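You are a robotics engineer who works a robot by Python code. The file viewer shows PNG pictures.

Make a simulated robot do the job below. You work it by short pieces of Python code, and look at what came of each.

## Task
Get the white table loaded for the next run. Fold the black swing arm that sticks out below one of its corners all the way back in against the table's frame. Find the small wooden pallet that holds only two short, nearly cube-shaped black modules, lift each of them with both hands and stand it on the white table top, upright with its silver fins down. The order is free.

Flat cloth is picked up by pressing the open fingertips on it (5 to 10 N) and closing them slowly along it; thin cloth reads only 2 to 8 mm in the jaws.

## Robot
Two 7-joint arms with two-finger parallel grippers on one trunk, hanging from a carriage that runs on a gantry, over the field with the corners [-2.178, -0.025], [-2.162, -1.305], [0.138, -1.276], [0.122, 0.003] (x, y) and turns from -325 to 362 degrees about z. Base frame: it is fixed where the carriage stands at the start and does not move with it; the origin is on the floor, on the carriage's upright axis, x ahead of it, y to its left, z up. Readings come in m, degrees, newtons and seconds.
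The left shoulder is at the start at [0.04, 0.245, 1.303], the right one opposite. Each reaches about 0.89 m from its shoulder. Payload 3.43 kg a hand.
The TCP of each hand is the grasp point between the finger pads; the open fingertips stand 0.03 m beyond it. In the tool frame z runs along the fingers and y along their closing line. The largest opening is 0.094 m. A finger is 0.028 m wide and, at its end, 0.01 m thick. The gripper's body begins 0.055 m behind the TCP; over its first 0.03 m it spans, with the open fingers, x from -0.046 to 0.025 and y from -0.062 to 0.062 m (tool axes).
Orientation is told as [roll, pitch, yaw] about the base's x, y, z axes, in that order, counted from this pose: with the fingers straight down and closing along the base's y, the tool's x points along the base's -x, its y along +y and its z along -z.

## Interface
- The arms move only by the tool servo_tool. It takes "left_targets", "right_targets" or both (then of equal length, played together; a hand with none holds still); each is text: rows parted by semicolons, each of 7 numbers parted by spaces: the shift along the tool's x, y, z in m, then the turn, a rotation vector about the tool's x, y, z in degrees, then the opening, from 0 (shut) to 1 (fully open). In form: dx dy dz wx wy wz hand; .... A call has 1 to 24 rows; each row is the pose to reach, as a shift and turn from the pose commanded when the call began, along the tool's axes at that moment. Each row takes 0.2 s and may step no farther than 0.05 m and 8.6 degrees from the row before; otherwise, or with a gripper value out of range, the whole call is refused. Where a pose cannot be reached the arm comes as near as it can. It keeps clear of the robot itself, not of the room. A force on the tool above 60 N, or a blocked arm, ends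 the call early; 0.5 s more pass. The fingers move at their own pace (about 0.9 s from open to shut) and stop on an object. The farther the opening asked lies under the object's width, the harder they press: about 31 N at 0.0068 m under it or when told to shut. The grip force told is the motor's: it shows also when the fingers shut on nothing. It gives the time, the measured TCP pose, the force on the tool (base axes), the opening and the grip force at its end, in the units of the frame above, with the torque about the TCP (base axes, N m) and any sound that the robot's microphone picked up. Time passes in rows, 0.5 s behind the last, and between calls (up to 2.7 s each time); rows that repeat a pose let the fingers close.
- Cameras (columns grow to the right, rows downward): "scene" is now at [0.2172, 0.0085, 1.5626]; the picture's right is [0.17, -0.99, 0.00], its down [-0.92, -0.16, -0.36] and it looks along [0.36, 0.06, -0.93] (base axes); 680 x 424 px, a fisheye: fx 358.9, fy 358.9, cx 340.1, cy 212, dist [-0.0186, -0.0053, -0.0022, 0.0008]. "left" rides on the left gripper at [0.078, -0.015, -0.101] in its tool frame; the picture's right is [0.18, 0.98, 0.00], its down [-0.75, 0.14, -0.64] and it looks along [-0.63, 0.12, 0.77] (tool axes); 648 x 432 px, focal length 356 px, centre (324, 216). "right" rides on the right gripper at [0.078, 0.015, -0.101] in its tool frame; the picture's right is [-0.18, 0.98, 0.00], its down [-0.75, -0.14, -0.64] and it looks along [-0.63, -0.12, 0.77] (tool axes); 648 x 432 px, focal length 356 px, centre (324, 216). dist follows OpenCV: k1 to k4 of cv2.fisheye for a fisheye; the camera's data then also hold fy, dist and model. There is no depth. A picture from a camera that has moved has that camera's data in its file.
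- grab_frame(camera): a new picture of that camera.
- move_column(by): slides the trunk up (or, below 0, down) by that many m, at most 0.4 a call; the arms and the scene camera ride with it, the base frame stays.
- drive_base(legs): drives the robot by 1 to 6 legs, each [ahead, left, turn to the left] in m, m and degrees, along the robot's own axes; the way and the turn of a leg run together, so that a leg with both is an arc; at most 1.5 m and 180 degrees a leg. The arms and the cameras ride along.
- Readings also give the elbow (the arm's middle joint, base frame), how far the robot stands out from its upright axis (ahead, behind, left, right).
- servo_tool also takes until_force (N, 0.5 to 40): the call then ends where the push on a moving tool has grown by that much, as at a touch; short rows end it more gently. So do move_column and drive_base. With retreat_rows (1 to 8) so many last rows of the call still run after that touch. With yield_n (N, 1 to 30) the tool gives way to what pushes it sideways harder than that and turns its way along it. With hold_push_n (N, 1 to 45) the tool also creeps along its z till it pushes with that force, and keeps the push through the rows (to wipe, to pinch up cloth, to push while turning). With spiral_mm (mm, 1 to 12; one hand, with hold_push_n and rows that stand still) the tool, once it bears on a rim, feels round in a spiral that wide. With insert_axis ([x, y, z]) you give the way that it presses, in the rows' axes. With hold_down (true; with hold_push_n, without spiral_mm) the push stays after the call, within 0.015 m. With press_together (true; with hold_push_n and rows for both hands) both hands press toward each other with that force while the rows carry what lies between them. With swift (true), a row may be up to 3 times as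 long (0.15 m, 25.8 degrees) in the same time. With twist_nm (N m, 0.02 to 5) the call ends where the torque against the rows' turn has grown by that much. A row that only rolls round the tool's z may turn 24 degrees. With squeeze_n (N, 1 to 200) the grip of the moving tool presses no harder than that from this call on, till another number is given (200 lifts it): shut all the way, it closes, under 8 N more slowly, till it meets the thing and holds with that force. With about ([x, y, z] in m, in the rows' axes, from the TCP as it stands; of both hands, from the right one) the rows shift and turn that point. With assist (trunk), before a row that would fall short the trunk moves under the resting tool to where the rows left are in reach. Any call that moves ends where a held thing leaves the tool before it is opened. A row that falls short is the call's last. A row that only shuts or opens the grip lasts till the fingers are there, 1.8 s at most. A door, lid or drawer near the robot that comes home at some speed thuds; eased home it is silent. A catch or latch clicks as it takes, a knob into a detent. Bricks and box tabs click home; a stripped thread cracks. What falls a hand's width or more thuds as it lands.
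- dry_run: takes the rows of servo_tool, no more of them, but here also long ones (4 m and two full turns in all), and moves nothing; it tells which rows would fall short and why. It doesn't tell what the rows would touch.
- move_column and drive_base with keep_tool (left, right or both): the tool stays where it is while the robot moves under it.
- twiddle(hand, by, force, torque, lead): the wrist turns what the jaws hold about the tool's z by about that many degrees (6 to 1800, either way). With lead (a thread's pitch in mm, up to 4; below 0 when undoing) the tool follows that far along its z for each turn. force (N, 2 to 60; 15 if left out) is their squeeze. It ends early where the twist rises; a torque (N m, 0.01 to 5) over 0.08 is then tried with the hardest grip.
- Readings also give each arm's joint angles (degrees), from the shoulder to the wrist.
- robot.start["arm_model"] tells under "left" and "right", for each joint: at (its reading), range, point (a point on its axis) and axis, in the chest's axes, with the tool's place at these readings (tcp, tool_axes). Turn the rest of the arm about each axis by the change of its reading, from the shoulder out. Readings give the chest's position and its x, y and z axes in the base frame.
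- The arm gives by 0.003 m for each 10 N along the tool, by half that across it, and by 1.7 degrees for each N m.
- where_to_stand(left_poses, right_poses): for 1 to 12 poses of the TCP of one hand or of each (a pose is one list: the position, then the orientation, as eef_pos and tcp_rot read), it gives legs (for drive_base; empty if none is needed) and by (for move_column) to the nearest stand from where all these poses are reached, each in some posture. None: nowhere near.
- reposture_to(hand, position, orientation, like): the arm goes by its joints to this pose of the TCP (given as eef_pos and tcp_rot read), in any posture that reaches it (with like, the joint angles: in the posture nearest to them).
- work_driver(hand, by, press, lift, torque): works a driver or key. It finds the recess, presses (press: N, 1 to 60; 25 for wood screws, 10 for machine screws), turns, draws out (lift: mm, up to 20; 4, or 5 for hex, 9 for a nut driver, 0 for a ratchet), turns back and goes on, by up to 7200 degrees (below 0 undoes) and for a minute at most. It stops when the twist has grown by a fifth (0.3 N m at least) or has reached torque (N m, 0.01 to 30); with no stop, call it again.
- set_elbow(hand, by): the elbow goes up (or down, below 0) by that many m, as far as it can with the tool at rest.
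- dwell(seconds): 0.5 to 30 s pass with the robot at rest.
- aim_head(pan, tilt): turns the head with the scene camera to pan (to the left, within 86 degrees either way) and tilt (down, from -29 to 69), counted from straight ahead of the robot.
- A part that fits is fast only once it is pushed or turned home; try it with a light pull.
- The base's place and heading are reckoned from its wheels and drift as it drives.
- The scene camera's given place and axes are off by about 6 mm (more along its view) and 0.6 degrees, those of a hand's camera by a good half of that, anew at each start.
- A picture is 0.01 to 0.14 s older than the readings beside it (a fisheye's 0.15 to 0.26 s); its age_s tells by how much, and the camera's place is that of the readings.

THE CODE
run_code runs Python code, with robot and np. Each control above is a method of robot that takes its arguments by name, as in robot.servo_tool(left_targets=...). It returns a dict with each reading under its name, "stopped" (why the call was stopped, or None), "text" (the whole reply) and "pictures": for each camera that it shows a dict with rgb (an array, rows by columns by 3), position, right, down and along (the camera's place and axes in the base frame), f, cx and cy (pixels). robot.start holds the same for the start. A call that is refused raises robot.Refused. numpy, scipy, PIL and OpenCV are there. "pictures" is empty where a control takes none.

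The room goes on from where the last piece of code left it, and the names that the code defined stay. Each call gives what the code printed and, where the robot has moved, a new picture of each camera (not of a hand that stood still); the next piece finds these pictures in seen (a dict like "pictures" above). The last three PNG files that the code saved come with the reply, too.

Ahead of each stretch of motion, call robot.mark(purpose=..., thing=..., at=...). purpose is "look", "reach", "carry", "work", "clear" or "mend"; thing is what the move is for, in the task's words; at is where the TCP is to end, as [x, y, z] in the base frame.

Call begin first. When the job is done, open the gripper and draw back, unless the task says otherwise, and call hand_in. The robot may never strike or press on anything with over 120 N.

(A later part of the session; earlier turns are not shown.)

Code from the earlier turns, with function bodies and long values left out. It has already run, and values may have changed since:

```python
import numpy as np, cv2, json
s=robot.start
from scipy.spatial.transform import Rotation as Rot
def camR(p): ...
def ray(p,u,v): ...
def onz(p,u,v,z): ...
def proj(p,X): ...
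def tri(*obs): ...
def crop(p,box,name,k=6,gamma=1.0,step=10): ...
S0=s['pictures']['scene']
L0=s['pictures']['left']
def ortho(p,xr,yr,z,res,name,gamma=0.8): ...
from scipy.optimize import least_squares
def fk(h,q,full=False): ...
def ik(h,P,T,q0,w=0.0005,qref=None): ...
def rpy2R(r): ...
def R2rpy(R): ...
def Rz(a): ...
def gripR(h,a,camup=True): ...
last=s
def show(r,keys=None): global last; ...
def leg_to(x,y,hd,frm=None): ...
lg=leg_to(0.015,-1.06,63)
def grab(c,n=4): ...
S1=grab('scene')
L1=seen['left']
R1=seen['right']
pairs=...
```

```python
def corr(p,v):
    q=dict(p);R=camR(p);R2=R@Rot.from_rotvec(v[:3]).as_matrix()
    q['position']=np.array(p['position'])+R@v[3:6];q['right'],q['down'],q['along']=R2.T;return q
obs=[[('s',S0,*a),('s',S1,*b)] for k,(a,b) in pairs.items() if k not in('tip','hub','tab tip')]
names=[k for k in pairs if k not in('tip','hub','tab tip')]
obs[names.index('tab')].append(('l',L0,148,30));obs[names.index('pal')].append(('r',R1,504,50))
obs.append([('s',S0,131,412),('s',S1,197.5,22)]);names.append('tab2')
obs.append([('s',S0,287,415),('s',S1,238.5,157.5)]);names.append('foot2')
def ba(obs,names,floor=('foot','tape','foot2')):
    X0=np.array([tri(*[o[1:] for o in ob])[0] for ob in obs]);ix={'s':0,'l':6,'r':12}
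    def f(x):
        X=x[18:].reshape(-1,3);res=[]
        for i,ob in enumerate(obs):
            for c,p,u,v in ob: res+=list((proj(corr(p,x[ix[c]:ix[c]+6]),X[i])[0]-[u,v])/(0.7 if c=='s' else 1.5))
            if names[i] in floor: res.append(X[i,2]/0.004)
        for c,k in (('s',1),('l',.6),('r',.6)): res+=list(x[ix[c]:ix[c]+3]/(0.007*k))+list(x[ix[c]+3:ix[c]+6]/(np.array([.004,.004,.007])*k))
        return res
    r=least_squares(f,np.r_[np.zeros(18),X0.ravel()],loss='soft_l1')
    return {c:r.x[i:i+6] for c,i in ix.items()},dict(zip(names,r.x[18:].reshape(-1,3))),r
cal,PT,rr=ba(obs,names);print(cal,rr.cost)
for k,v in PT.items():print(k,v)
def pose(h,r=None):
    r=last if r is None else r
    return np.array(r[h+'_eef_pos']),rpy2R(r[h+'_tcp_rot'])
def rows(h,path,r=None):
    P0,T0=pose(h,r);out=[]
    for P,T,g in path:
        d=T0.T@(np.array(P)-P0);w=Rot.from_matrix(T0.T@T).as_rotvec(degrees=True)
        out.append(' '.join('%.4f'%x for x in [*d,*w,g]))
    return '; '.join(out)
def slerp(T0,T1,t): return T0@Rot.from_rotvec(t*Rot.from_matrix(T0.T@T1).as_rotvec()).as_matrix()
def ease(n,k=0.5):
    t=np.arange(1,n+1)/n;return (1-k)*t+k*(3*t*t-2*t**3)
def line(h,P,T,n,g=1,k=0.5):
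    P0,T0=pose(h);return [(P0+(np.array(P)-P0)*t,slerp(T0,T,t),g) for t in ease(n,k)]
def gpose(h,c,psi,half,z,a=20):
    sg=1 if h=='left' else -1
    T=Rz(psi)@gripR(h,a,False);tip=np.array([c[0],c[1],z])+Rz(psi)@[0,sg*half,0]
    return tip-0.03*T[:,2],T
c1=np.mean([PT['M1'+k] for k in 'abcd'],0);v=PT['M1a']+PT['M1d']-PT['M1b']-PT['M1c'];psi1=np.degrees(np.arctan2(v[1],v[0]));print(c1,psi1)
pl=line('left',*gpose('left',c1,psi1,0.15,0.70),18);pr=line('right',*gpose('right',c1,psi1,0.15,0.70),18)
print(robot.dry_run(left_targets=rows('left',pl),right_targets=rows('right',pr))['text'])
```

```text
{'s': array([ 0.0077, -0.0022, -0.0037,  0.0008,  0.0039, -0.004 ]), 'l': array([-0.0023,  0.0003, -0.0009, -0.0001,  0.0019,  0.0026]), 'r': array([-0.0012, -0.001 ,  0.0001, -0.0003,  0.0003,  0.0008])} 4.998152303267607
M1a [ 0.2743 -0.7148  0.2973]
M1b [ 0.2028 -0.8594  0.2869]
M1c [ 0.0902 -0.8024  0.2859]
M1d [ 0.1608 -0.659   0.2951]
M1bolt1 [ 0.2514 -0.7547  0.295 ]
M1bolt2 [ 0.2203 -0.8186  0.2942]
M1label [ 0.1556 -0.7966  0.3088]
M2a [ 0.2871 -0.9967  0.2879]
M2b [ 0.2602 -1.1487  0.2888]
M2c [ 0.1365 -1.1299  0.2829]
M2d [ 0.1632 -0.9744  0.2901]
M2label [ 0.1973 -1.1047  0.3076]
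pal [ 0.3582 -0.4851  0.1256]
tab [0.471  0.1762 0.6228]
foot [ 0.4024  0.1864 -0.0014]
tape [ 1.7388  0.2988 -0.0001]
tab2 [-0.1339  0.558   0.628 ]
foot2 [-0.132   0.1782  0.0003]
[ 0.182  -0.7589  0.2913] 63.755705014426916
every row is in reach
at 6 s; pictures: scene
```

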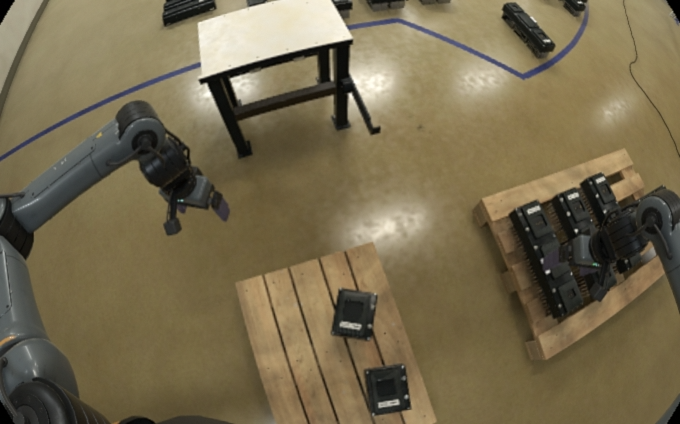

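```python
robot.mark(purpose='reach',thing='first short black module',at=[float(x) for x in gpose('right',c1,psi1,0.15,0.30)[0]])
r=show(robot.servo_tool(left_targets=rows('left',pl),right_targets=rows('right',pr)))
if not r['stopped'] and abs(r['left_eef_pos'][2]-0.71)<0.01 and abs(r['right_eef_pos'][2]-0.71)<0.01:
    r=show(robot.move_column(by=-0.4))
```

```text
clock: 10.0
left_eef_pos: [0.022, -0.6802, 0.7109]
left_tcp_rot: [-0.6, -69.9, -25.4]
left_force: [0.0, 0.5, 0.4]
left_moment: [0.02, 0.0, 0.01]
left_finger_gap: 0.0937
left_grip_force: 0.0
left_joint angles: [35.6, 44.1, -99.7, 69.1, -3.4, 47.4, 27.5]
left_elbow: [-0.3096, -0.6788, 1.0866]
right_eef_pos: [0.3409, -0.8418, 0.7111]
right_tcp_rot: [0.2, -70.1, 153.7]
right_force: [-0.5, -0.1, 0.0]
right_moment: [0.0, 0.01, -0.01]
right_finger_gap: 0.094
right_grip_force: 0.1
right_joint angles: [32.5, 45.3, -90.7, 64.8, -17.7, 52.5, 16.3]
right_elbow: [0.5087, -1.1036, 1.0819]
left joints allow a turn about the tool's z of: [240.0, -200.0]
right joints allow a turn about the tool's z of: [200.0, -240.0]
trunk travel left (down, up): [-0.456, 0.325]
robot x, y, heading: [0.013, -1.0528, 62.8]
stands out: [0.404, 0.094, 0.531, 0.531]
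chest position: [0.0115, -1.0552, 1.3031]
chest axes: [[0.4536, 0.8912, 0.0], [-0.8912, 0.4536, 0.0], [0.0, 0.0, 1.0]]
head pan, tilt: [9.7, 68.8]
clock: 15.6
left_eef_pos: [0.0223, -0.6795, 0.3114]
left_tcp_rot: [-0.7, -69.8, -25.3]
left_force: [-0.8, -1.1, 1.0]
left_moment: [-0.01, -0.01, -0.01]
left_finger_gap: 0.0937
left_grip_force: 0.0
left_joint angles: [35.9, 44.2, -100.3, 69.4, -2.6, 47.2, 28.0]
left_elbow: [-0.3135, -0.6778, 0.6866]
right_eef_pos: [0.3412, -0.8404, 0.3104]
right_tcp_rot: [0.5, -69.9, 153.3]
right_force: [-0.3, 1.2, -0.8]
right_moment: [0.0, 0.01, 0.01]
right_finger_gap: 0.094
right_grip_force: 0.1
right_joint angles: [33.5, 45.4, -92.9, 65.1, -15.0, 52.6, 18.4]
right_elbow: [0.5117, -1.1051, 0.6853]
trunk travel left (down, up): [-0.056, 0.725]
robot x, y, heading: [0.013, -1.0528, 62.8]
stands out: [0.404, 0.094, 0.532, 0.533]
chest position: [0.0113, -1.0549, 0.903]
chest axes: [[0.4536, 0.8912, 0.0001], [-0.8912, 0.4536, 0.0], [0.0, -0.0001, 1.0]]
head pan, tilt: [9.7, 68.8]
at 16 s; pictures: scene, right, left
```

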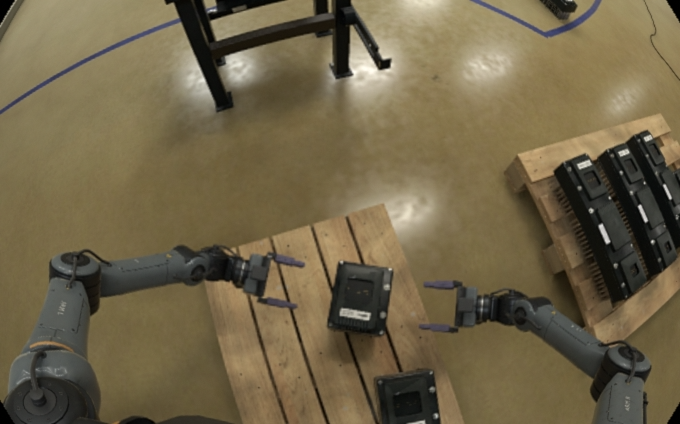

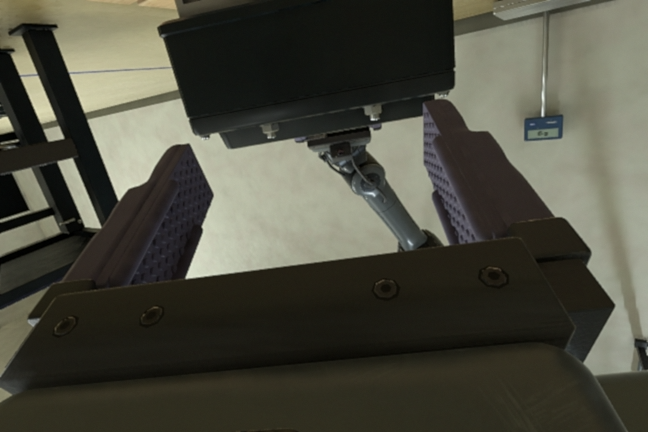

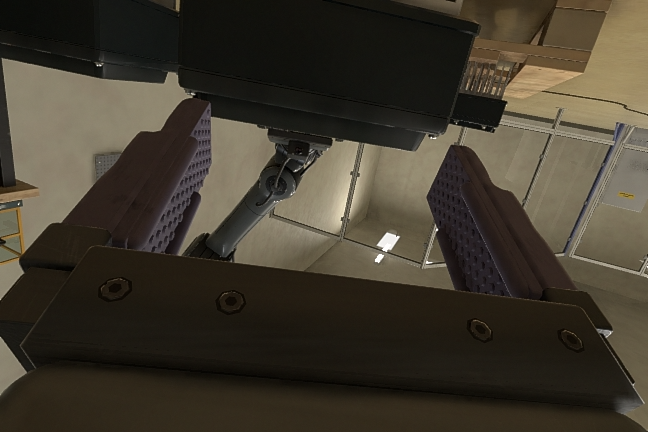

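```python
S2=grab('scene');L2=grab('left');R2=grab('right')
crop(S2,(260,240,460,424),'a.png',6,0.6)
crop(L2,(150,0,500,170),'b.png',4,0.45,20)
crop(R2,(140,0,490,170),'c.png',4,0.45,20)
```

```text
at 16 s; pictures: a.png, b.png, c.png
```

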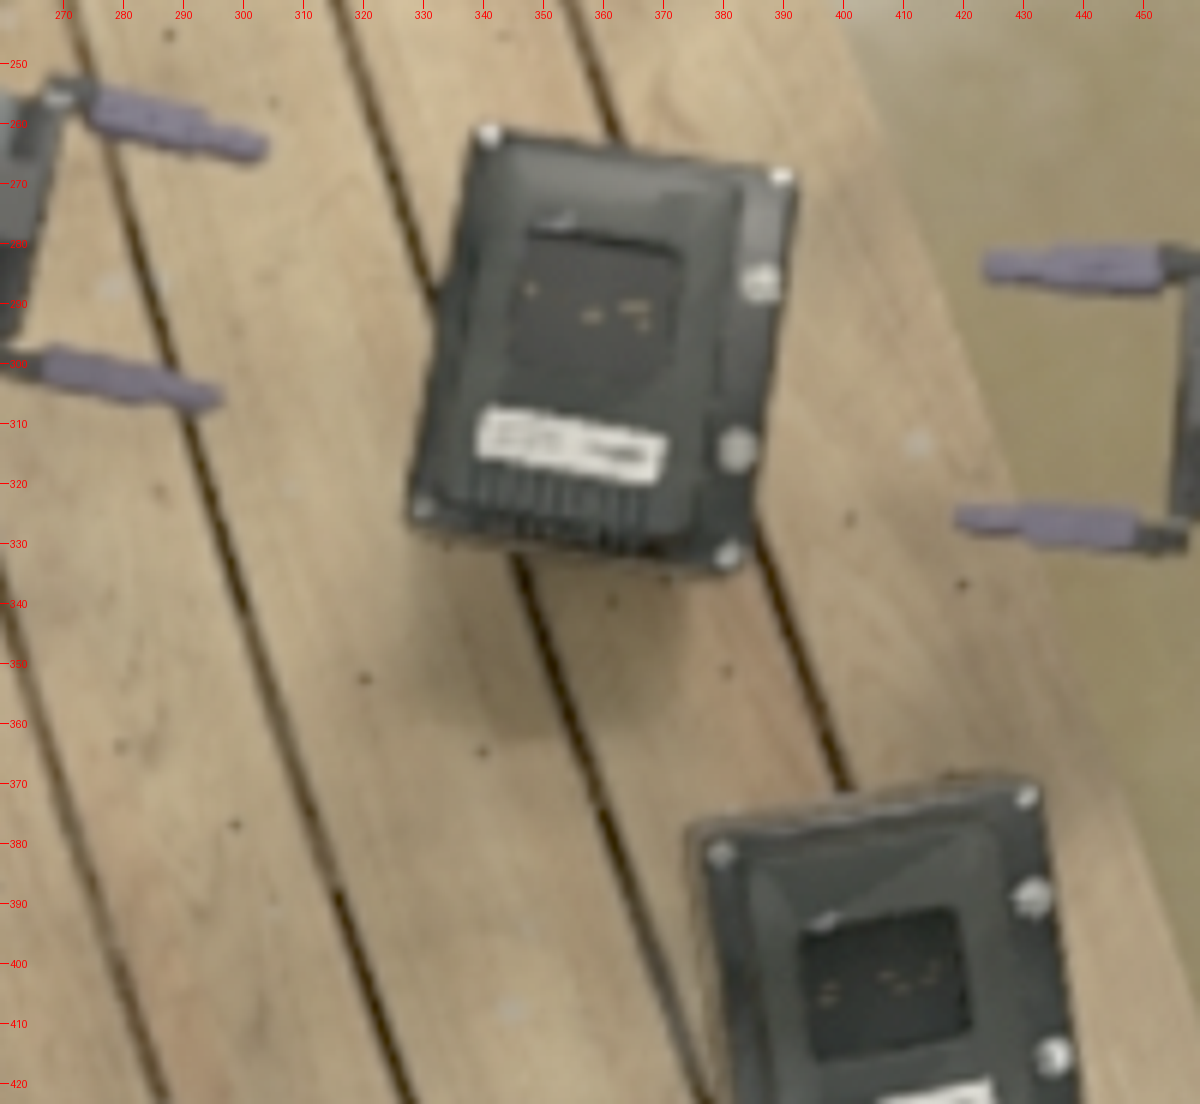

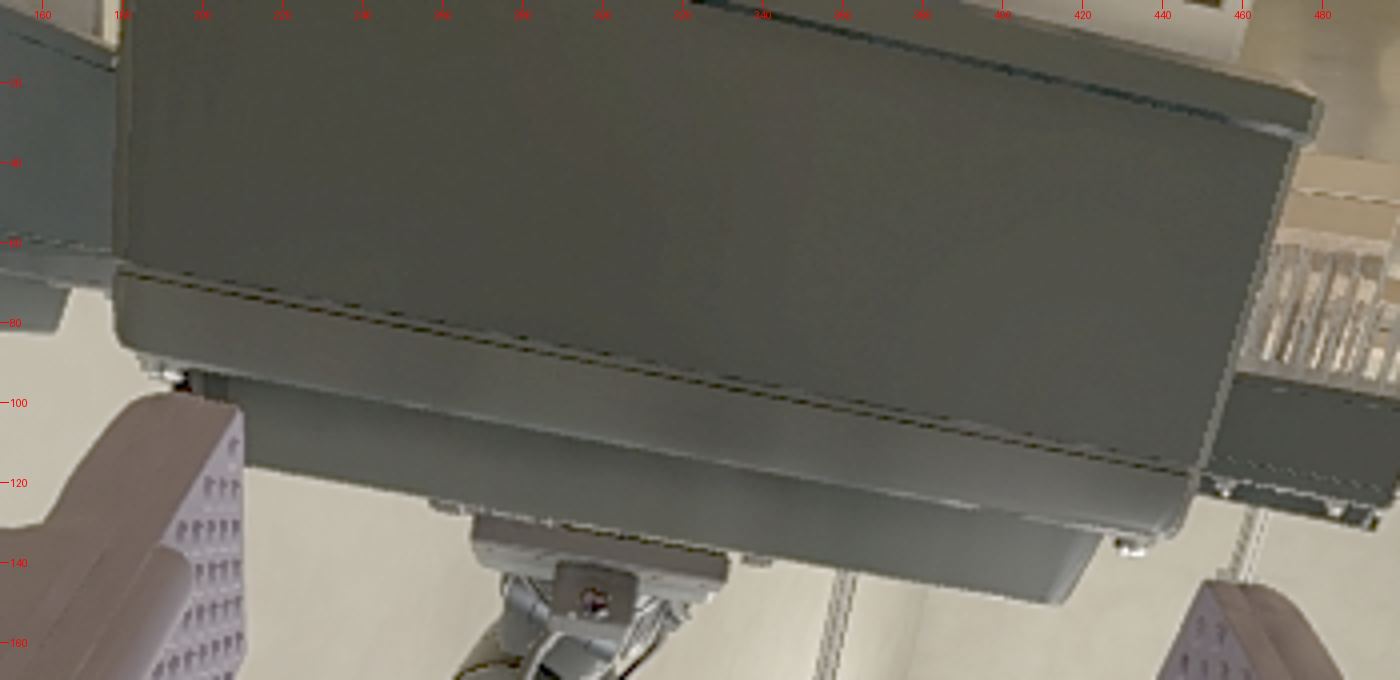

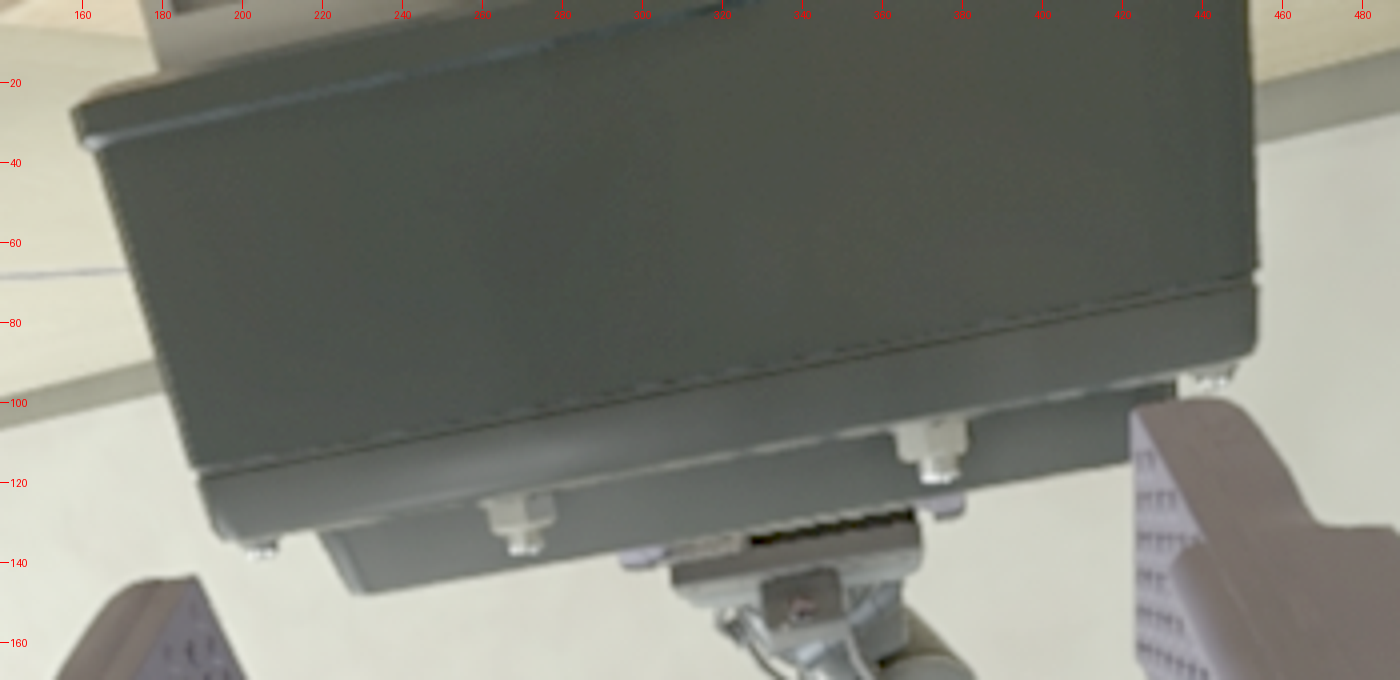

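```python
def add(n,*o):
    if n not in names: names.append(n);obs.append([])
    obs[names.index(n)]+=list(o)
add('M1a',('s',S2,389.6,268.8),('r',R2,204.5,138));add('M1b',('s',S2,380.7,332),('r',R2,443,95))
add('M1c',('s',S2,329.8,324),('l',L2,191,94));add('M1d',('s',S2,341,261.7),('l',L2,431.5,137))
add('M1bolt1',('s',S2,386.3,286.6),('r',R2,270.5,134));add('M1bolt2',('s',S2,382.2,314.5),('r',R2,373.5,115));add('M1label',('s',S2,354.7,313.5))
add('M2a',('s',S2,430.4,372.3));add('M2d',('s',S2,379.6,381.7));add('pal',('s',S2,384,203.5))
cal,PT,rr=ba(obs,names);print(cal,rr.cost)
for k,v in PT.items():print(k,v)
c1=np.mean([PT['M1'+k] for k in 'abcd'],0);v=PT['M1a']+PT['M1d']-PT['M1b']-PT['M1c'];psi1=np.degrees(np.arctan2(v[1],v[0]));print(c1,psi1)
def onplane(p,u,v,P,n):
    o,d=ray(p,u,v);return o+d*((P-o)@n)/(d@n)
Rm=Rz(psi1)
for uv in [(338,259.5),(393,266.5),(383.5,336),(326.5,326.5)]: print(Rm.T@(onz(corr(S2,cal['s']),*uv,c1[2]-0.004)-c1))
for uv in [(448,118),(178,67),(474,35),(479,24)]: print('L',Rm.T@(onplane(corr(L2,cal['l']),*uv,c1+Rm[:,1]*0.071,Rm[:,1])-c1*[1,1,0]))
for uv in [(189,118),(453,68),(163,37),(158,26)]: print('R',Rm.T@(onplane(corr(R2,cal['r']),*uv,c1-Rm[:,1]*0.071,Rm[:,1])-c1*[1,1,0]))
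crop(S2,(300,0,410,90),'a.png',10,0.45)
```

```text
{'s': array([ 0.0103, -0.0005, -0.0035, -0.0009,  0.0066, -0.0022]), 'l': array([-0.0028,  0.001 , -0.0009,  0.0014,  0.0023,  0.0013]), 'r': array([-0.0038, -0.0011,  0.0002,  0.0039,  0.0008, -0.0008])} 12.251428315449026
M1a [ 0.2746 -0.7139  0.2921]
M1b [ 0.2035 -0.8557  0.2922]
M1c [ 0.0921 -0.8     0.2939]
M1d [ 0.1631 -0.659   0.2937]
M1bolt1 [ 0.2519 -0.7531  0.2971]
M1bolt2 [ 0.2206 -0.8155  0.2969]
M1label [ 0.1565 -0.7946  0.3101]
M2a [ 0.2874 -0.9934  0.2906]
M2b [ 0.2604 -1.1467  0.2898]
M2c [ 0.1371 -1.1278  0.2835]
M2d [ 0.1638 -0.9719  0.2914]
M2label [ 0.1977 -1.1029  0.3082]
pal [ 0.359  -0.4838  0.1338]
tab [0.4715 0.1767 0.6218]
foot [ 0.4045  0.1863 -0.0009]
tape [1.7424 0.2986 0.0005]
tab2 [-0.1314  0.5555  0.6293]
foot2 [-0.129   0.1781  0.0007]
[ 0.1833 -0.7572  0.293 ] 63.31209010266763
[ 0.0848  0.0694 -0.004 ]
[ 0.0889 -0.0699 -0.004 ]
[-0.0874 -0.0708 -0.004 ]
[-0.0857  0.0685 -0.004 ]
L [0.0821 0.071  0.2796]
L [-0.085   0.071   0.2798]
L [0.0834 0.071  0.2308]
L [0.0844 0.071  0.2247]
R [ 0.0818 -0.071   0.2773]
R [-0.0835 -0.071   0.2775]
R [ 0.0829 -0.071   0.2297]
R [ 0.0839 -0.071   0.2235]
at 16 s; pictures: a.png
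```

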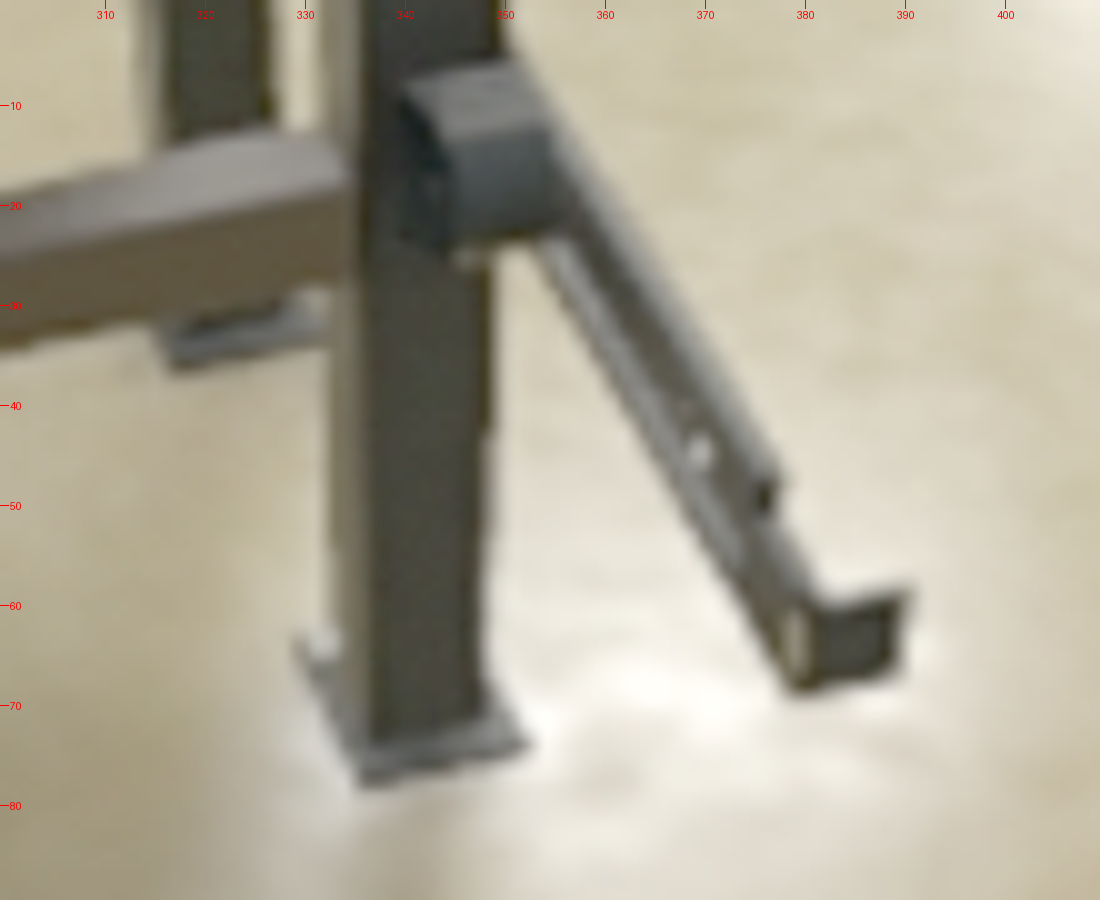

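```python
def brief(r):
    global last
    last=r
    for l in r['text'].split('\n'):
        if not any(l.startswith(k) for k in('left_elbow','right_elbow','left joints','right joints','stands','chest axes','head pan','left_grip','right_grip')): print(l)
    print('--');return r
robot.mark(purpose='reach',thing='first short black module',at=[float(x) for x in gpose('right',c1,psi1,0.069,0.254)[0]])
pl=line('left',*gpose('left',c1,psi1,0.075,0.254),6,k=0.9);pr=line('right',*gpose('right',c1,psi1,0.075,0.254),6,k=0.9)
d=robot.dry_run(left_targets=rows('left',pl),right_targets=rows('right',pr))['text'];print(d)
if 'every row' in d:
    r=brief(robot.servo_tool(left_targets=rows('left',pl),right_targets=rows('right',pr)))
def mid_about():
    Pl,Tl=pose('left');Pr,Tr=pose('right');m=(Pl+0.03*Tl[:,2]+Pr+0.03*Tr[:,2])/2
    return m,[float(x) for x in Tr.T@(m-Pr)]
still=lambda n,g=1:'; '.join(['0 0 0 0 0 0 %g'%g]*n)
if not r['stopped'] and np.linalg.norm(r['left_force'])<8 and np.linalg.norm(r['right_force'])<8 and r['left_eef_pos'][2]<0.28:
    r=brief(robot.servo_tool(left_targets=still(6),right_targets=still(6),hold_push_n=40,press_together=True,about=mid_about()[1]))
```

```text
every row is in reach
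clock: 17.1
left_eef_pos: [0.0901, -0.7093, 0.2652]
left_tcp_rot: [0.7, -70.1, -27.2]
left_force: [-5.6, 3.1, 2.5]
left_moment: [-0.15, -0.01, -0.21]
left_finger_gap: 0.0936
left_joint angles: [32.3, 30.0, -98.9, 55.4, -2.1, 47.1, 27.0]
right_eef_pos: [0.2791, -0.8038, 0.2656]
right_tcp_rot: [0.4, -70.2, 152.9]
right_force: [2.4, -1.0, 2.5]
right_moment: [-0.05, 0.16, 0.15]
right_finger_gap: 0.094
right_joint angles: [30.6, 32.4, -92.0, 53.2, -13.2, 51.3, 18.2]
trunk travel left (down, up): [-0.056, 0.725]
robot x, y, heading: [0.013, -1.0528, 62.8]
chest position: [0.011, -1.0547, 0.9031]
--
clock: 18.4
left_eef_pos: [0.0902, -0.7094, 0.2651]
left_tcp_rot: [0.6, -69.9, -27.2]
left_force: [-38.5, 15.1, 12.1]
left_mean force: [-26.95, 11.27, 9.78]
left_moment: [-0.24, -0.48, -0.27]
left_finger_gap: 0.0937
left_joint angles: [32.3, 30.0, -98.8, 55.5, -2.5, 46.9, 26.9]
right_eef_pos: [0.2791, -0.8035, 0.2651]
right_tcp_rot: [0.7, -69.9, 152.7]
right_force: [34.2, -18.8, 9.2]
right_mean force: [23.99, -14.01, 8.08]
right_moment: [0.2, 0.43, 0.31]
right_finger_gap: 0.094
right_joint angles: [30.7, 32.4, -92.0, 53.4, -13.6, 50.8, 18.2]
trunk travel left (down, up): [-0.056, 0.725]
robot x, y, heading: [0.013, -1.0529, 62.8]
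chest position: [0.0108, -1.0551, 0.903]
--
at 18 s; pictures: scene, right, left
```

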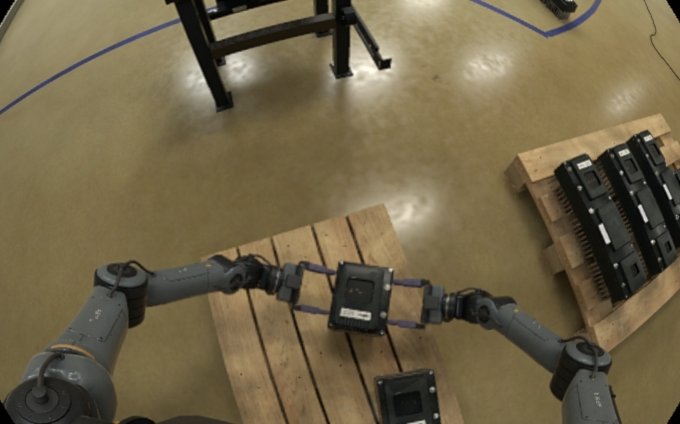

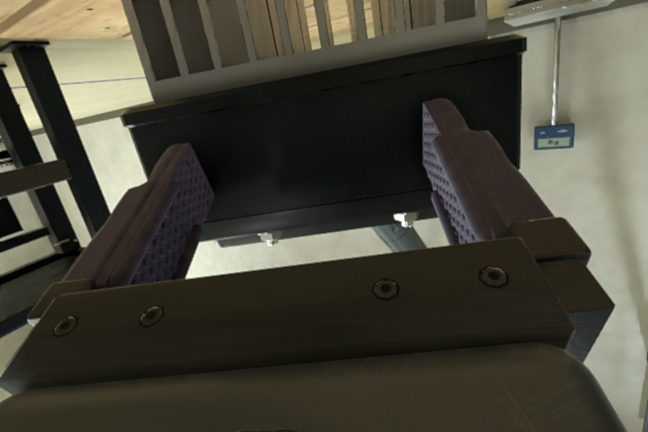

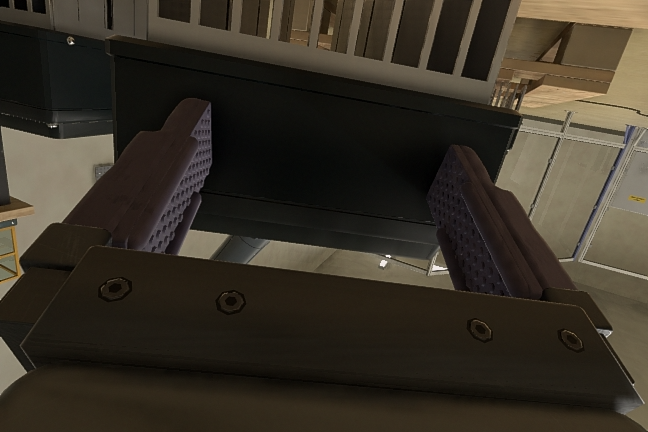

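```python
G1={c:seen[c] for c in seen}
def both_shift(dv,n,k=0.7,**kw):
    out={}
    for h in('left','right'):
        P,T=pose(h);out[h+'_targets']=rows(h,line(h,P+np.array(dv),T,n,k=k))
    return brief(robot.servo_tool(**out,**kw))
robot.mark(purpose='carry',thing='first short black module',at=[0.13,0.36,0.75])
r=both_shift([0,0,0.04],5,hold_push_n=40,press_together=True,about=mid_about()[1])
```

```text
clock: 19.9
left_eef_pos: [0.0895, -0.7127, 0.2962]
left_tcp_rot: [-0.2, -67.8, -26.5]
left_force: [-35.6, 18.0, -8.9]
left_moment: [0.18, 0.18, -0.35]
left_finger_gap: 0.0937
left_joint angles: [35.1, 36.3, -98.7, 68.2, -5.1, 39.0, 27.2]
right_eef_pos: [0.2765, -0.8073, 0.2984]
right_tcp_rot: [1.2, -68.1, 152.1]
right_force: [36.7, -18.4, -8.3]
right_moment: [-0.05, -0.15, 0.37]
right_finger_gap: 0.094
right_joint angles: [32.0, 39.4, -90.3, 66.7, -15.7, 43.0, 19.4]
trunk travel left (down, up): [-0.056, 0.725]
robot x, y, heading: [0.013, -1.0529, 62.8]
chest position: [0.0105, -1.0569, 0.903]
--
at 20 s; pictures: scene, right, left
```

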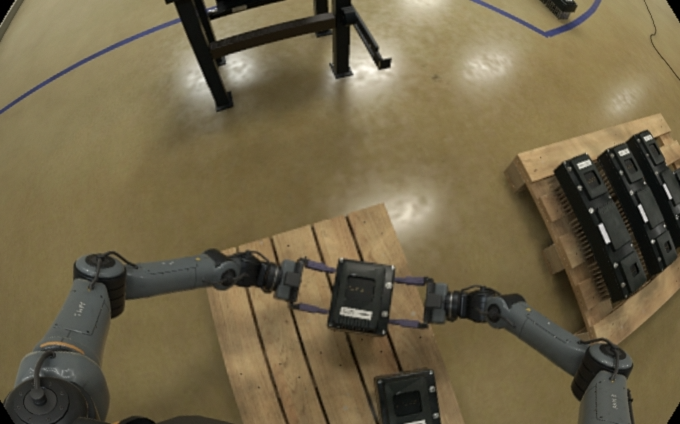

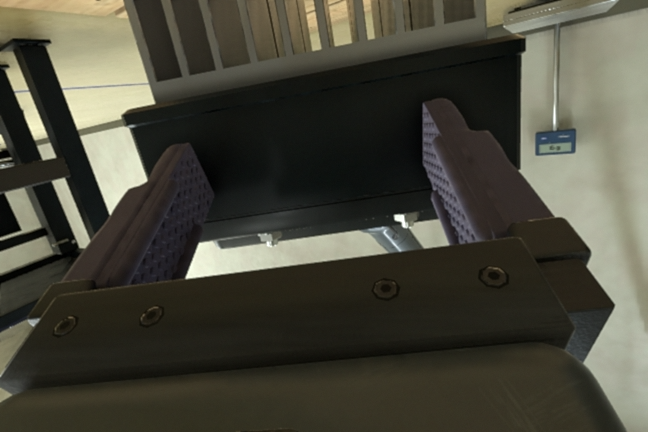

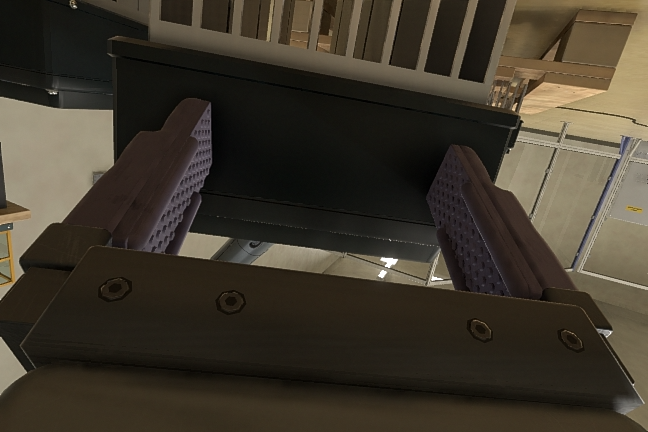

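```python
dv=Rz(63)@[0.11,0,0.125]
kw={h+'_targets':rows(h,line(h,pose(h)[0]+dv,pose(h)[1],9,k=.7)) for h in('left','right')}
d=robot.dry_run(**kw)['text'];print(d)
def held(r): return (not r['stopped']) and min(np.linalg.norm(r['left_force'][:2]),np.linalg.norm(r['right_force'][:2]))>28 and r['left_force'][2]+r['right_force'][2]<-10
if 'every row' in d:
    r=both_shift(dv,9,hold_push_n=40,press_together=True,about=mid_about()[1])
    if held(r): r=brief(robot.move_column(by=0.4))
```

```text
every row is in reach
clock: 22.3
left_eef_pos: [0.1381, -0.614, 0.4216]
left_tcp_rot: [-0.4, -68.3, -26.3]
left_force: [-35.6, 18.0, -9.5]
left_moment: [0.15, 0.2, -0.46]
left_finger_gap: 0.0937
left_joint angles: [49.4, 41.5, -93.2, 77.6, -17.1, 37.7, 35.3]
right_eef_pos: [0.3275, -0.7101, 0.4243]
right_tcp_rot: [1.7, -68.4, 151.6]
right_force: [34.6, -16.0, -8.6]
right_moment: [-0.02, -0.18, 0.37]
right_finger_gap: 0.094
right_joint angles: [45.4, 44.2, -84.4, 75.8, -27.1, 40.7, 28.3]
trunk travel left (down, up): [-0.056, 0.725]
robot x, y, heading: [0.013, -1.0529, 62.8]
chest position: [0.0104, -1.0573, 0.903]
--
clock: 27.8
left_eef_pos: [0.1393, -0.6135, 0.82]
left_tcp_rot: [-0.4, -68.3, -26.3]
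left_force: [-36.3, 17.4, -10.0]
left_moment: [0.16, 0.17, -0.56]
left_finger_gap: 0.0937
left_joint angles: [49.5, 41.6, -93.5, 77.7, -16.7, 37.7, 35.6]
right_eef_pos: [0.3271, -0.7078, 0.8234]
right_tcp_rot: [1.5, -68.6, 151.7]
right_force: [35.8, -17.5, -8.6]
right_moment: [-0.02, -0.17, 0.44]
right_finger_gap: 0.094
right_joint angles: [45.7, 44.2, -84.9, 75.7, -26.7, 40.8, 28.5]
trunk travel left (down, up): [-0.456, 0.325]
robot x, y, heading: [0.013, -1.0529, 62.8]
chest position: [0.0111, -1.0557, 1.3015]
--
at 28 s; pictures: scene, right, left
```

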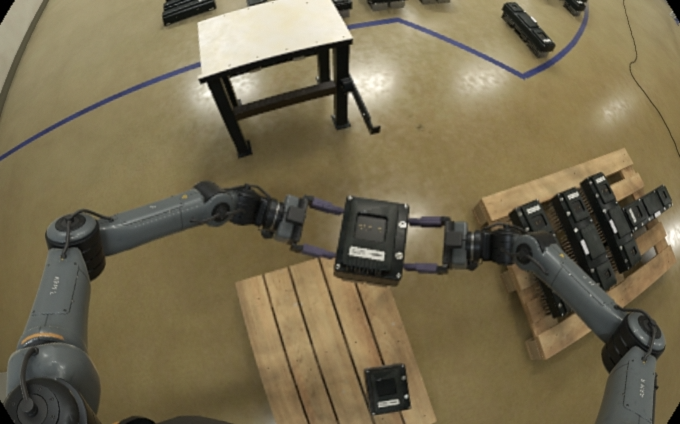

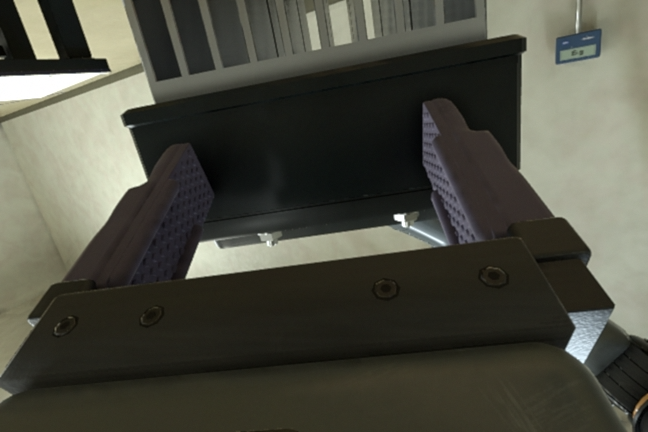

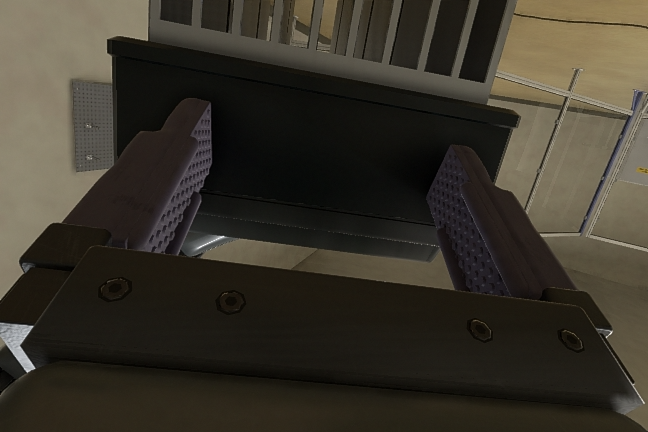

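```python
robot.mark(purpose='carry',thing='first short black module',at=[0.404,0.34,0.75])
lg=leg_to(0.09,-0.008,62.8);print(lg)
r=brief(robot.drive_base(legs=[lg]))
```

```text
[0.9645477088355963, 0.40913656324019965, 0.0]
clock: 56.4
left_eef_pos: [0.2306, 0.4416, 0.8223]
left_tcp_rot: [-0.2, -68.3, -26.8]
left_force: [-34.4, 17.6, -9.0]
left_moment: [0.15, 0.2, -0.55]
left_finger_gap: 0.0937
left_joint angles: [49.6, 41.6, -93.4, 77.7, -16.7, 37.7, 35.6]
right_eef_pos: [0.4193, 0.3452, 0.8248]
right_tcp_rot: [1.4, -68.5, 151.5]
right_force: [33.4, -17.5, -7.7]
right_moment: [-0.05, -0.19, 0.41]
right_finger_gap: 0.094
right_joint angles: [45.7, 44.3, -84.9, 76.0, -26.7, 40.8, 28.6]
trunk travel left (down, up): [-0.455, 0.326]
robot x, y, heading: [0.1012, -0.0016, 62.8]
chest position: [0.1001, 0.0001, 1.3017]
--
at 56 s; pictures: scene, right, left
```

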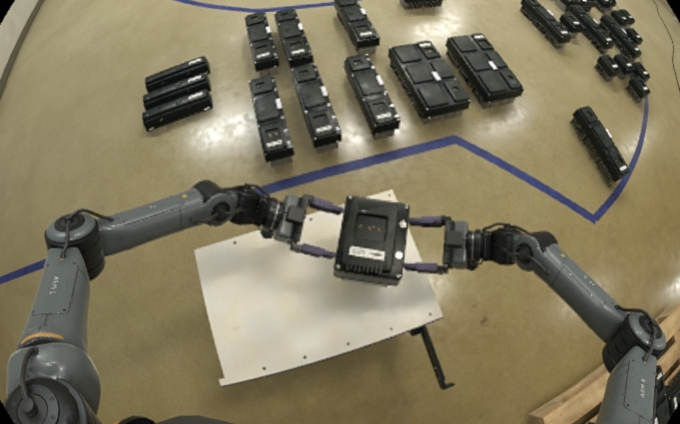

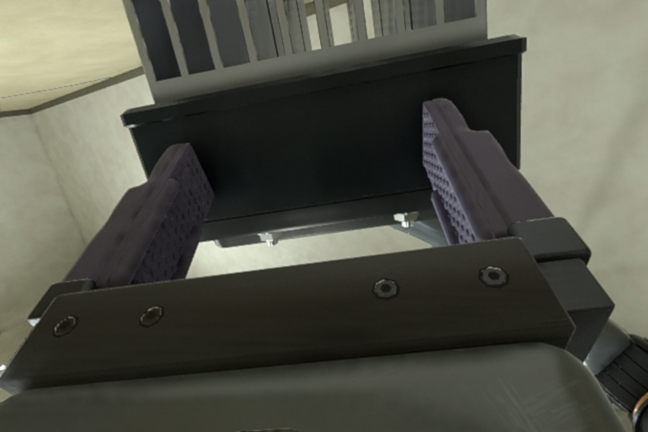

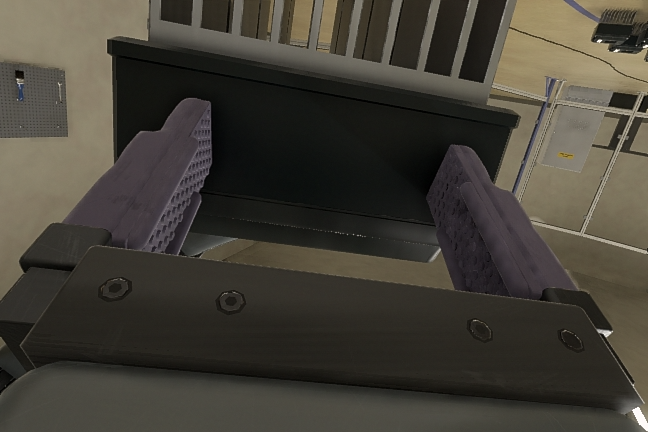

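```python
S3=grab('scene');S3c=corr(S3,cal['s'])
for uv in [(194,250),(220,386),(443,316),(392,190)]: print(onz(S3c,*uv,0.622))
print(mid_about())
crop(S3,(385,300,485,405),'a.png',10,0.5)
```

```text
[-0.1344  0.5626  0.622 ]
[-0.149   0.1719  0.622 ]
[0.4744 0.1812 0.622 ]
[0.4673 0.5692 0.622 ]
(array([0.3249, 0.3934, 0.8125]), [-0.027388654092871226, 0.00014731092874909334, 0.1031034172033859])
at 56 s; pictures: a.png
```

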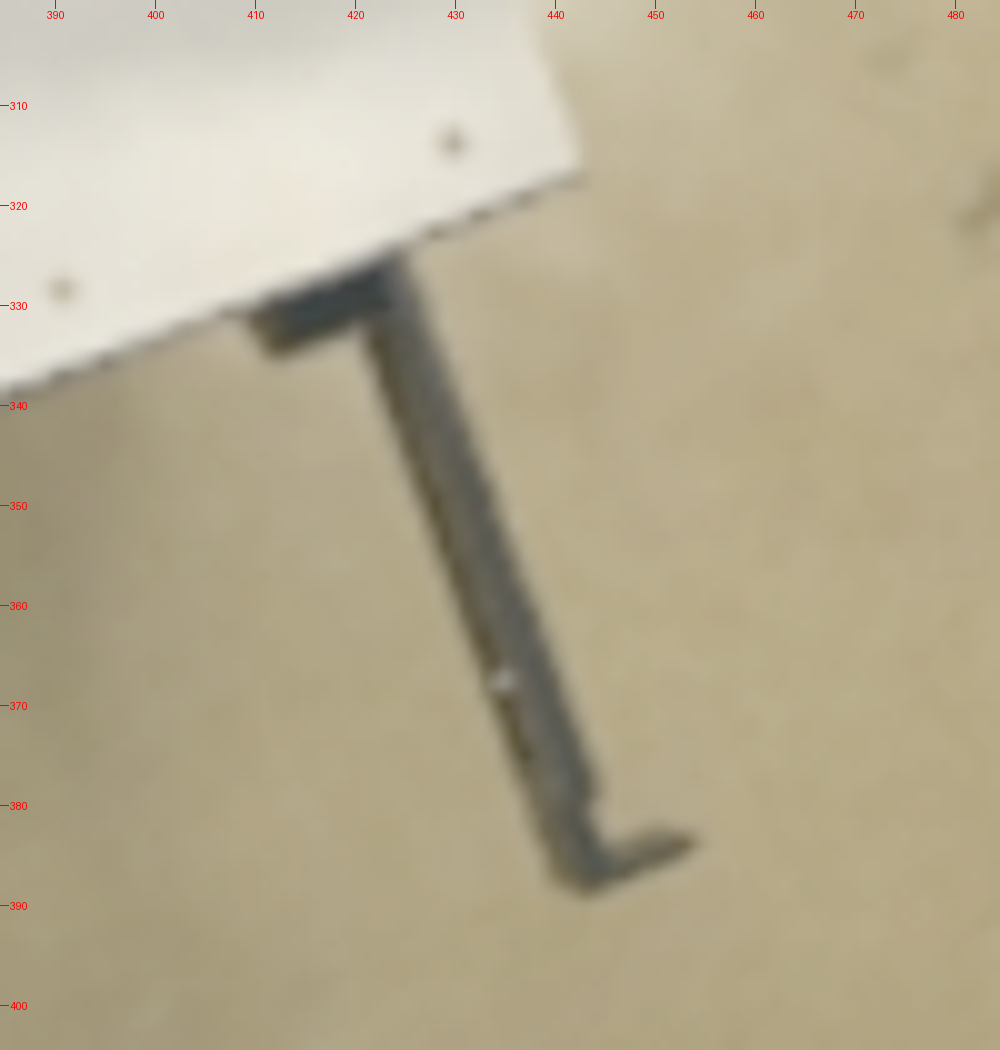

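```python
robot.mark(purpose='carry',thing='first short black module',at=[0.419,0.345,0.75])
r=brief(robot.move_column(by=-0.09,until_force=7))
```

```text
clock: 61.2
left_eef_pos: [0.2336, 0.4441, 0.7526]
left_tcp_rot: [0.8, -68.7, -28.1]
left_force: [-1.7, 2.2, 2.3]
left_moment: [-0.07, 0.03, -0.13]
left_finger_gap: 0.0937
left_joint angles: [49.6, 41.6, -93.4, 77.7, -16.4, 38.1, 35.5]
right_eef_pos: [0.4215, 0.3471, 0.7528]
right_tcp_rot: [0.5, -68.8, 152.5]
right_force: [3.3, -0.2, 1.0]
right_moment: [-0.05, 0.11, 0.13]
right_finger_gap: 0.094
right_joint angles: [45.8, 44.3, -85.1, 75.8, -26.2, 41.0, 28.5]
trunk travel left (down, up): [-0.383, 0.398]
robot x, y, heading: [0.1013, -0.0015, 62.8]
chest position: [0.1018, -0.0002, 1.2305]
stopped: the force on the tool changed by as much as was asked; the commanded pose is now the measured one
--
at 61 s; pictures: scene, right, left
```

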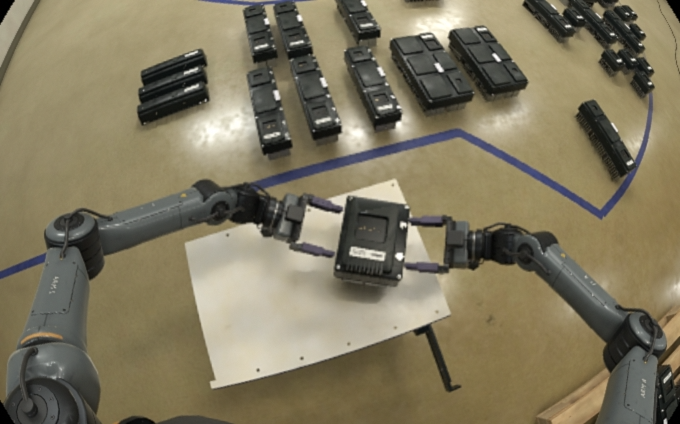

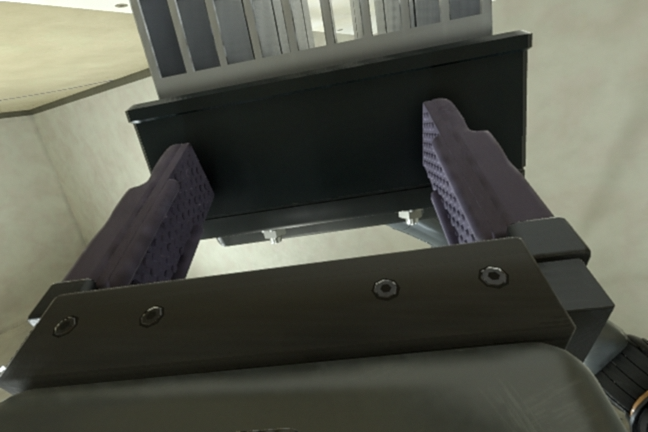

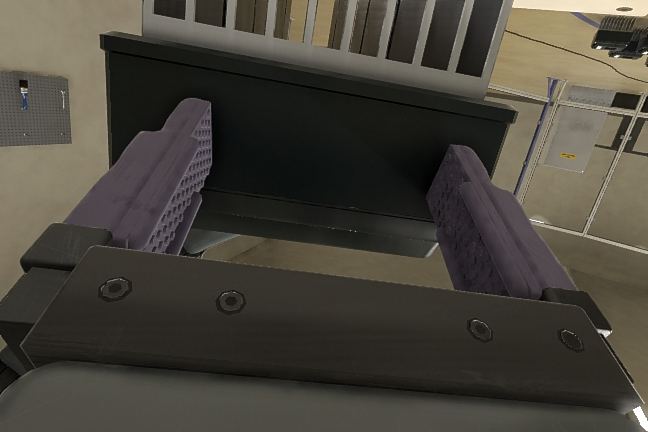

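```python
def bez(pts,t):
    p=[np.array(x,float) for x in pts]
    while len(p)>1: p=[a+(b-a)*t for a,b in zip(p,p[1:])]
    return p[0]
def curve(h,ctrl,T,n,g=1,k=0.6,g0=None):
    P0,T0=pose(h);g0=g if g0 is None else g0
    return [(bez([P0]+list(ctrl),t),slerp(T0,T,t),g0+(g-g0)*t) for t in ease(n,k)]
m1_tab=mid_about()[0];print(m1_tab)
c2=np.mean([PT['M2'+k] for k in 'abcd'],0);v=PT['M2a']+PT['M2d']-PT['M2b']-PT['M2c'];psi2=np.degrees(np.arctan2(v[1],v[0]));print(c2,psi2)
st2=np.array([0.122,-1.265,0]);rel=Rz(-psi2)@(c2-st2);print(rel)
x0,y0,h0=last['robot x, y, heading'];cc=np.array([x0,y0,0])+Rz(h0)@rel
kw={}
for h,sg in(('left',1),('right',-1)):
    P0,_=pose(h);P,T=gpose(h,cc,h0,0.15,0.79);o=Rz(h0)@[0,sg,0]
    path=curve(h,[P0+o*0.08,P0+o*0.08+Rz(h0)@[-0.1,0,0.04],P],T,10)
    print(np.array([Rz(-h0)@(p-P0) for p,_,_ in path]))
    kw[h+'_targets']=rows(h,path)
d=robot.dry_run(**kw)['text'];print(d)
if 'every row' in d:
    robot.mark(purpose='clear',thing='first short black module',at=[float(x) for x in P])
    r=brief(robot.servo_tool(**kw))
    S4=grab('scene');crop(S4,(160,140,500,424),'a.png',4,0.7,20)
    if not r['stopped']:
        robot.mark(purpose='reach',thing='second short black module',at=[float(x) for x in gpose('right',c2,psi2,0.15,0.79)[0]])
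        r=brief(robot.drive_base(legs=[leg_to(st2[0],st2[1],psi2)]))
```

```text
[0.3275 0.3955 0.7418]
[ 0.2122 -1.06    0.2888] 80.14076795218381
[ 0.2174 -0.0537  0.2888]
[[-0.001   0.0129  0.0004]
 [-0.0059  0.0294  0.0022]
 [-0.0177  0.0455  0.0064]
 [-0.0382  0.058   0.0128]
 [-0.0674  0.0648  0.021 ]
 [-0.1035  0.0656  0.0295]
 [-0.1433  0.0612  0.037 ]
 [-0.1824  0.0536  0.0426]
 [-0.216   0.0451  0.0461]
 [-0.2394  0.0385  0.0477]]
[[-0.001  -0.0129  0.0004]
 [-0.0059 -0.0296  0.0022]
 [-0.0177 -0.0466  0.0063]
 [-0.0382 -0.0615  0.0128]
 [-0.0674 -0.0733  0.0209]
 [-0.1034 -0.0825  0.0294]
 [-0.1431 -0.0899  0.0369]
 [-0.1821 -0.0965  0.0425]
 [-0.2157 -0.1022  0.0459]
 [-0.239  -0.1065  0.0475]]
every row is in reach
clock: 63.8
left_eef_pos: [0.0916, 0.2482, 0.8036]
left_tcp_rot: [0.1, -70.0, -27.2]
left_force: [0.3, 0.2, -0.6]
left_moment: [0.0, 0.0, -0.01]
left_finger_gap: 0.0937
left_joint angles: [34.6, 69.9, -98.7, 119.6, -6.1, 22.2, 23.8]
right_eef_pos: [0.4029, 0.0883, 0.8012]
right_tcp_rot: [0.8, -69.7, 151.6]
right_force: [-0.7, -0.2, -0.3]
right_moment: [0.0, 0.02, -0.02]
right_finger_gap: 0.0942
right_joint angles: [24.7, 80.7, -86.3, 113.7, -12.6, 38.2, 19.2]
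trunk travel left (down, up): [-0.383, 0.398]
robot x, y, heading: [0.1013, -0.0015, 62.8]
chest position: [0.1015, -0.0001, 1.2306]
--
clock: 70.1
left_eef_pos: [0.0266, -1.0383, 0.8035]
left_tcp_rot: [0.2, -69.9, -10.9]
left_force: [-0.1, -0.5, 0.5]
left_moment: [-0.02, -0.03, -0.04]
left_finger_gap: 0.0937
left_joint angles: [34.6, 69.9, -98.6, 119.7, -6.1, 22.2, 23.8]
right_eef_pos: [0.3699, -1.1029, 0.8018]
right_tcp_rot: [0.8, -69.7, 167.9]
right_force: [-0.3, -0.2, 0.6]
right_moment: [0.03, -0.02, -0.01]
right_finger_gap: 0.0942
right_joint angles: [24.8, 80.7, -86.3, 113.7, -12.7, 38.3, 19.2]
trunk travel left (down, up): [-0.384, 0.397]
robot x, y, heading: [0.107, -1.2729, 79.3]
chest position: [0.1045, -1.2725, 1.2311]
--
at 70 s; pictures: scene, right, left, a.png
```

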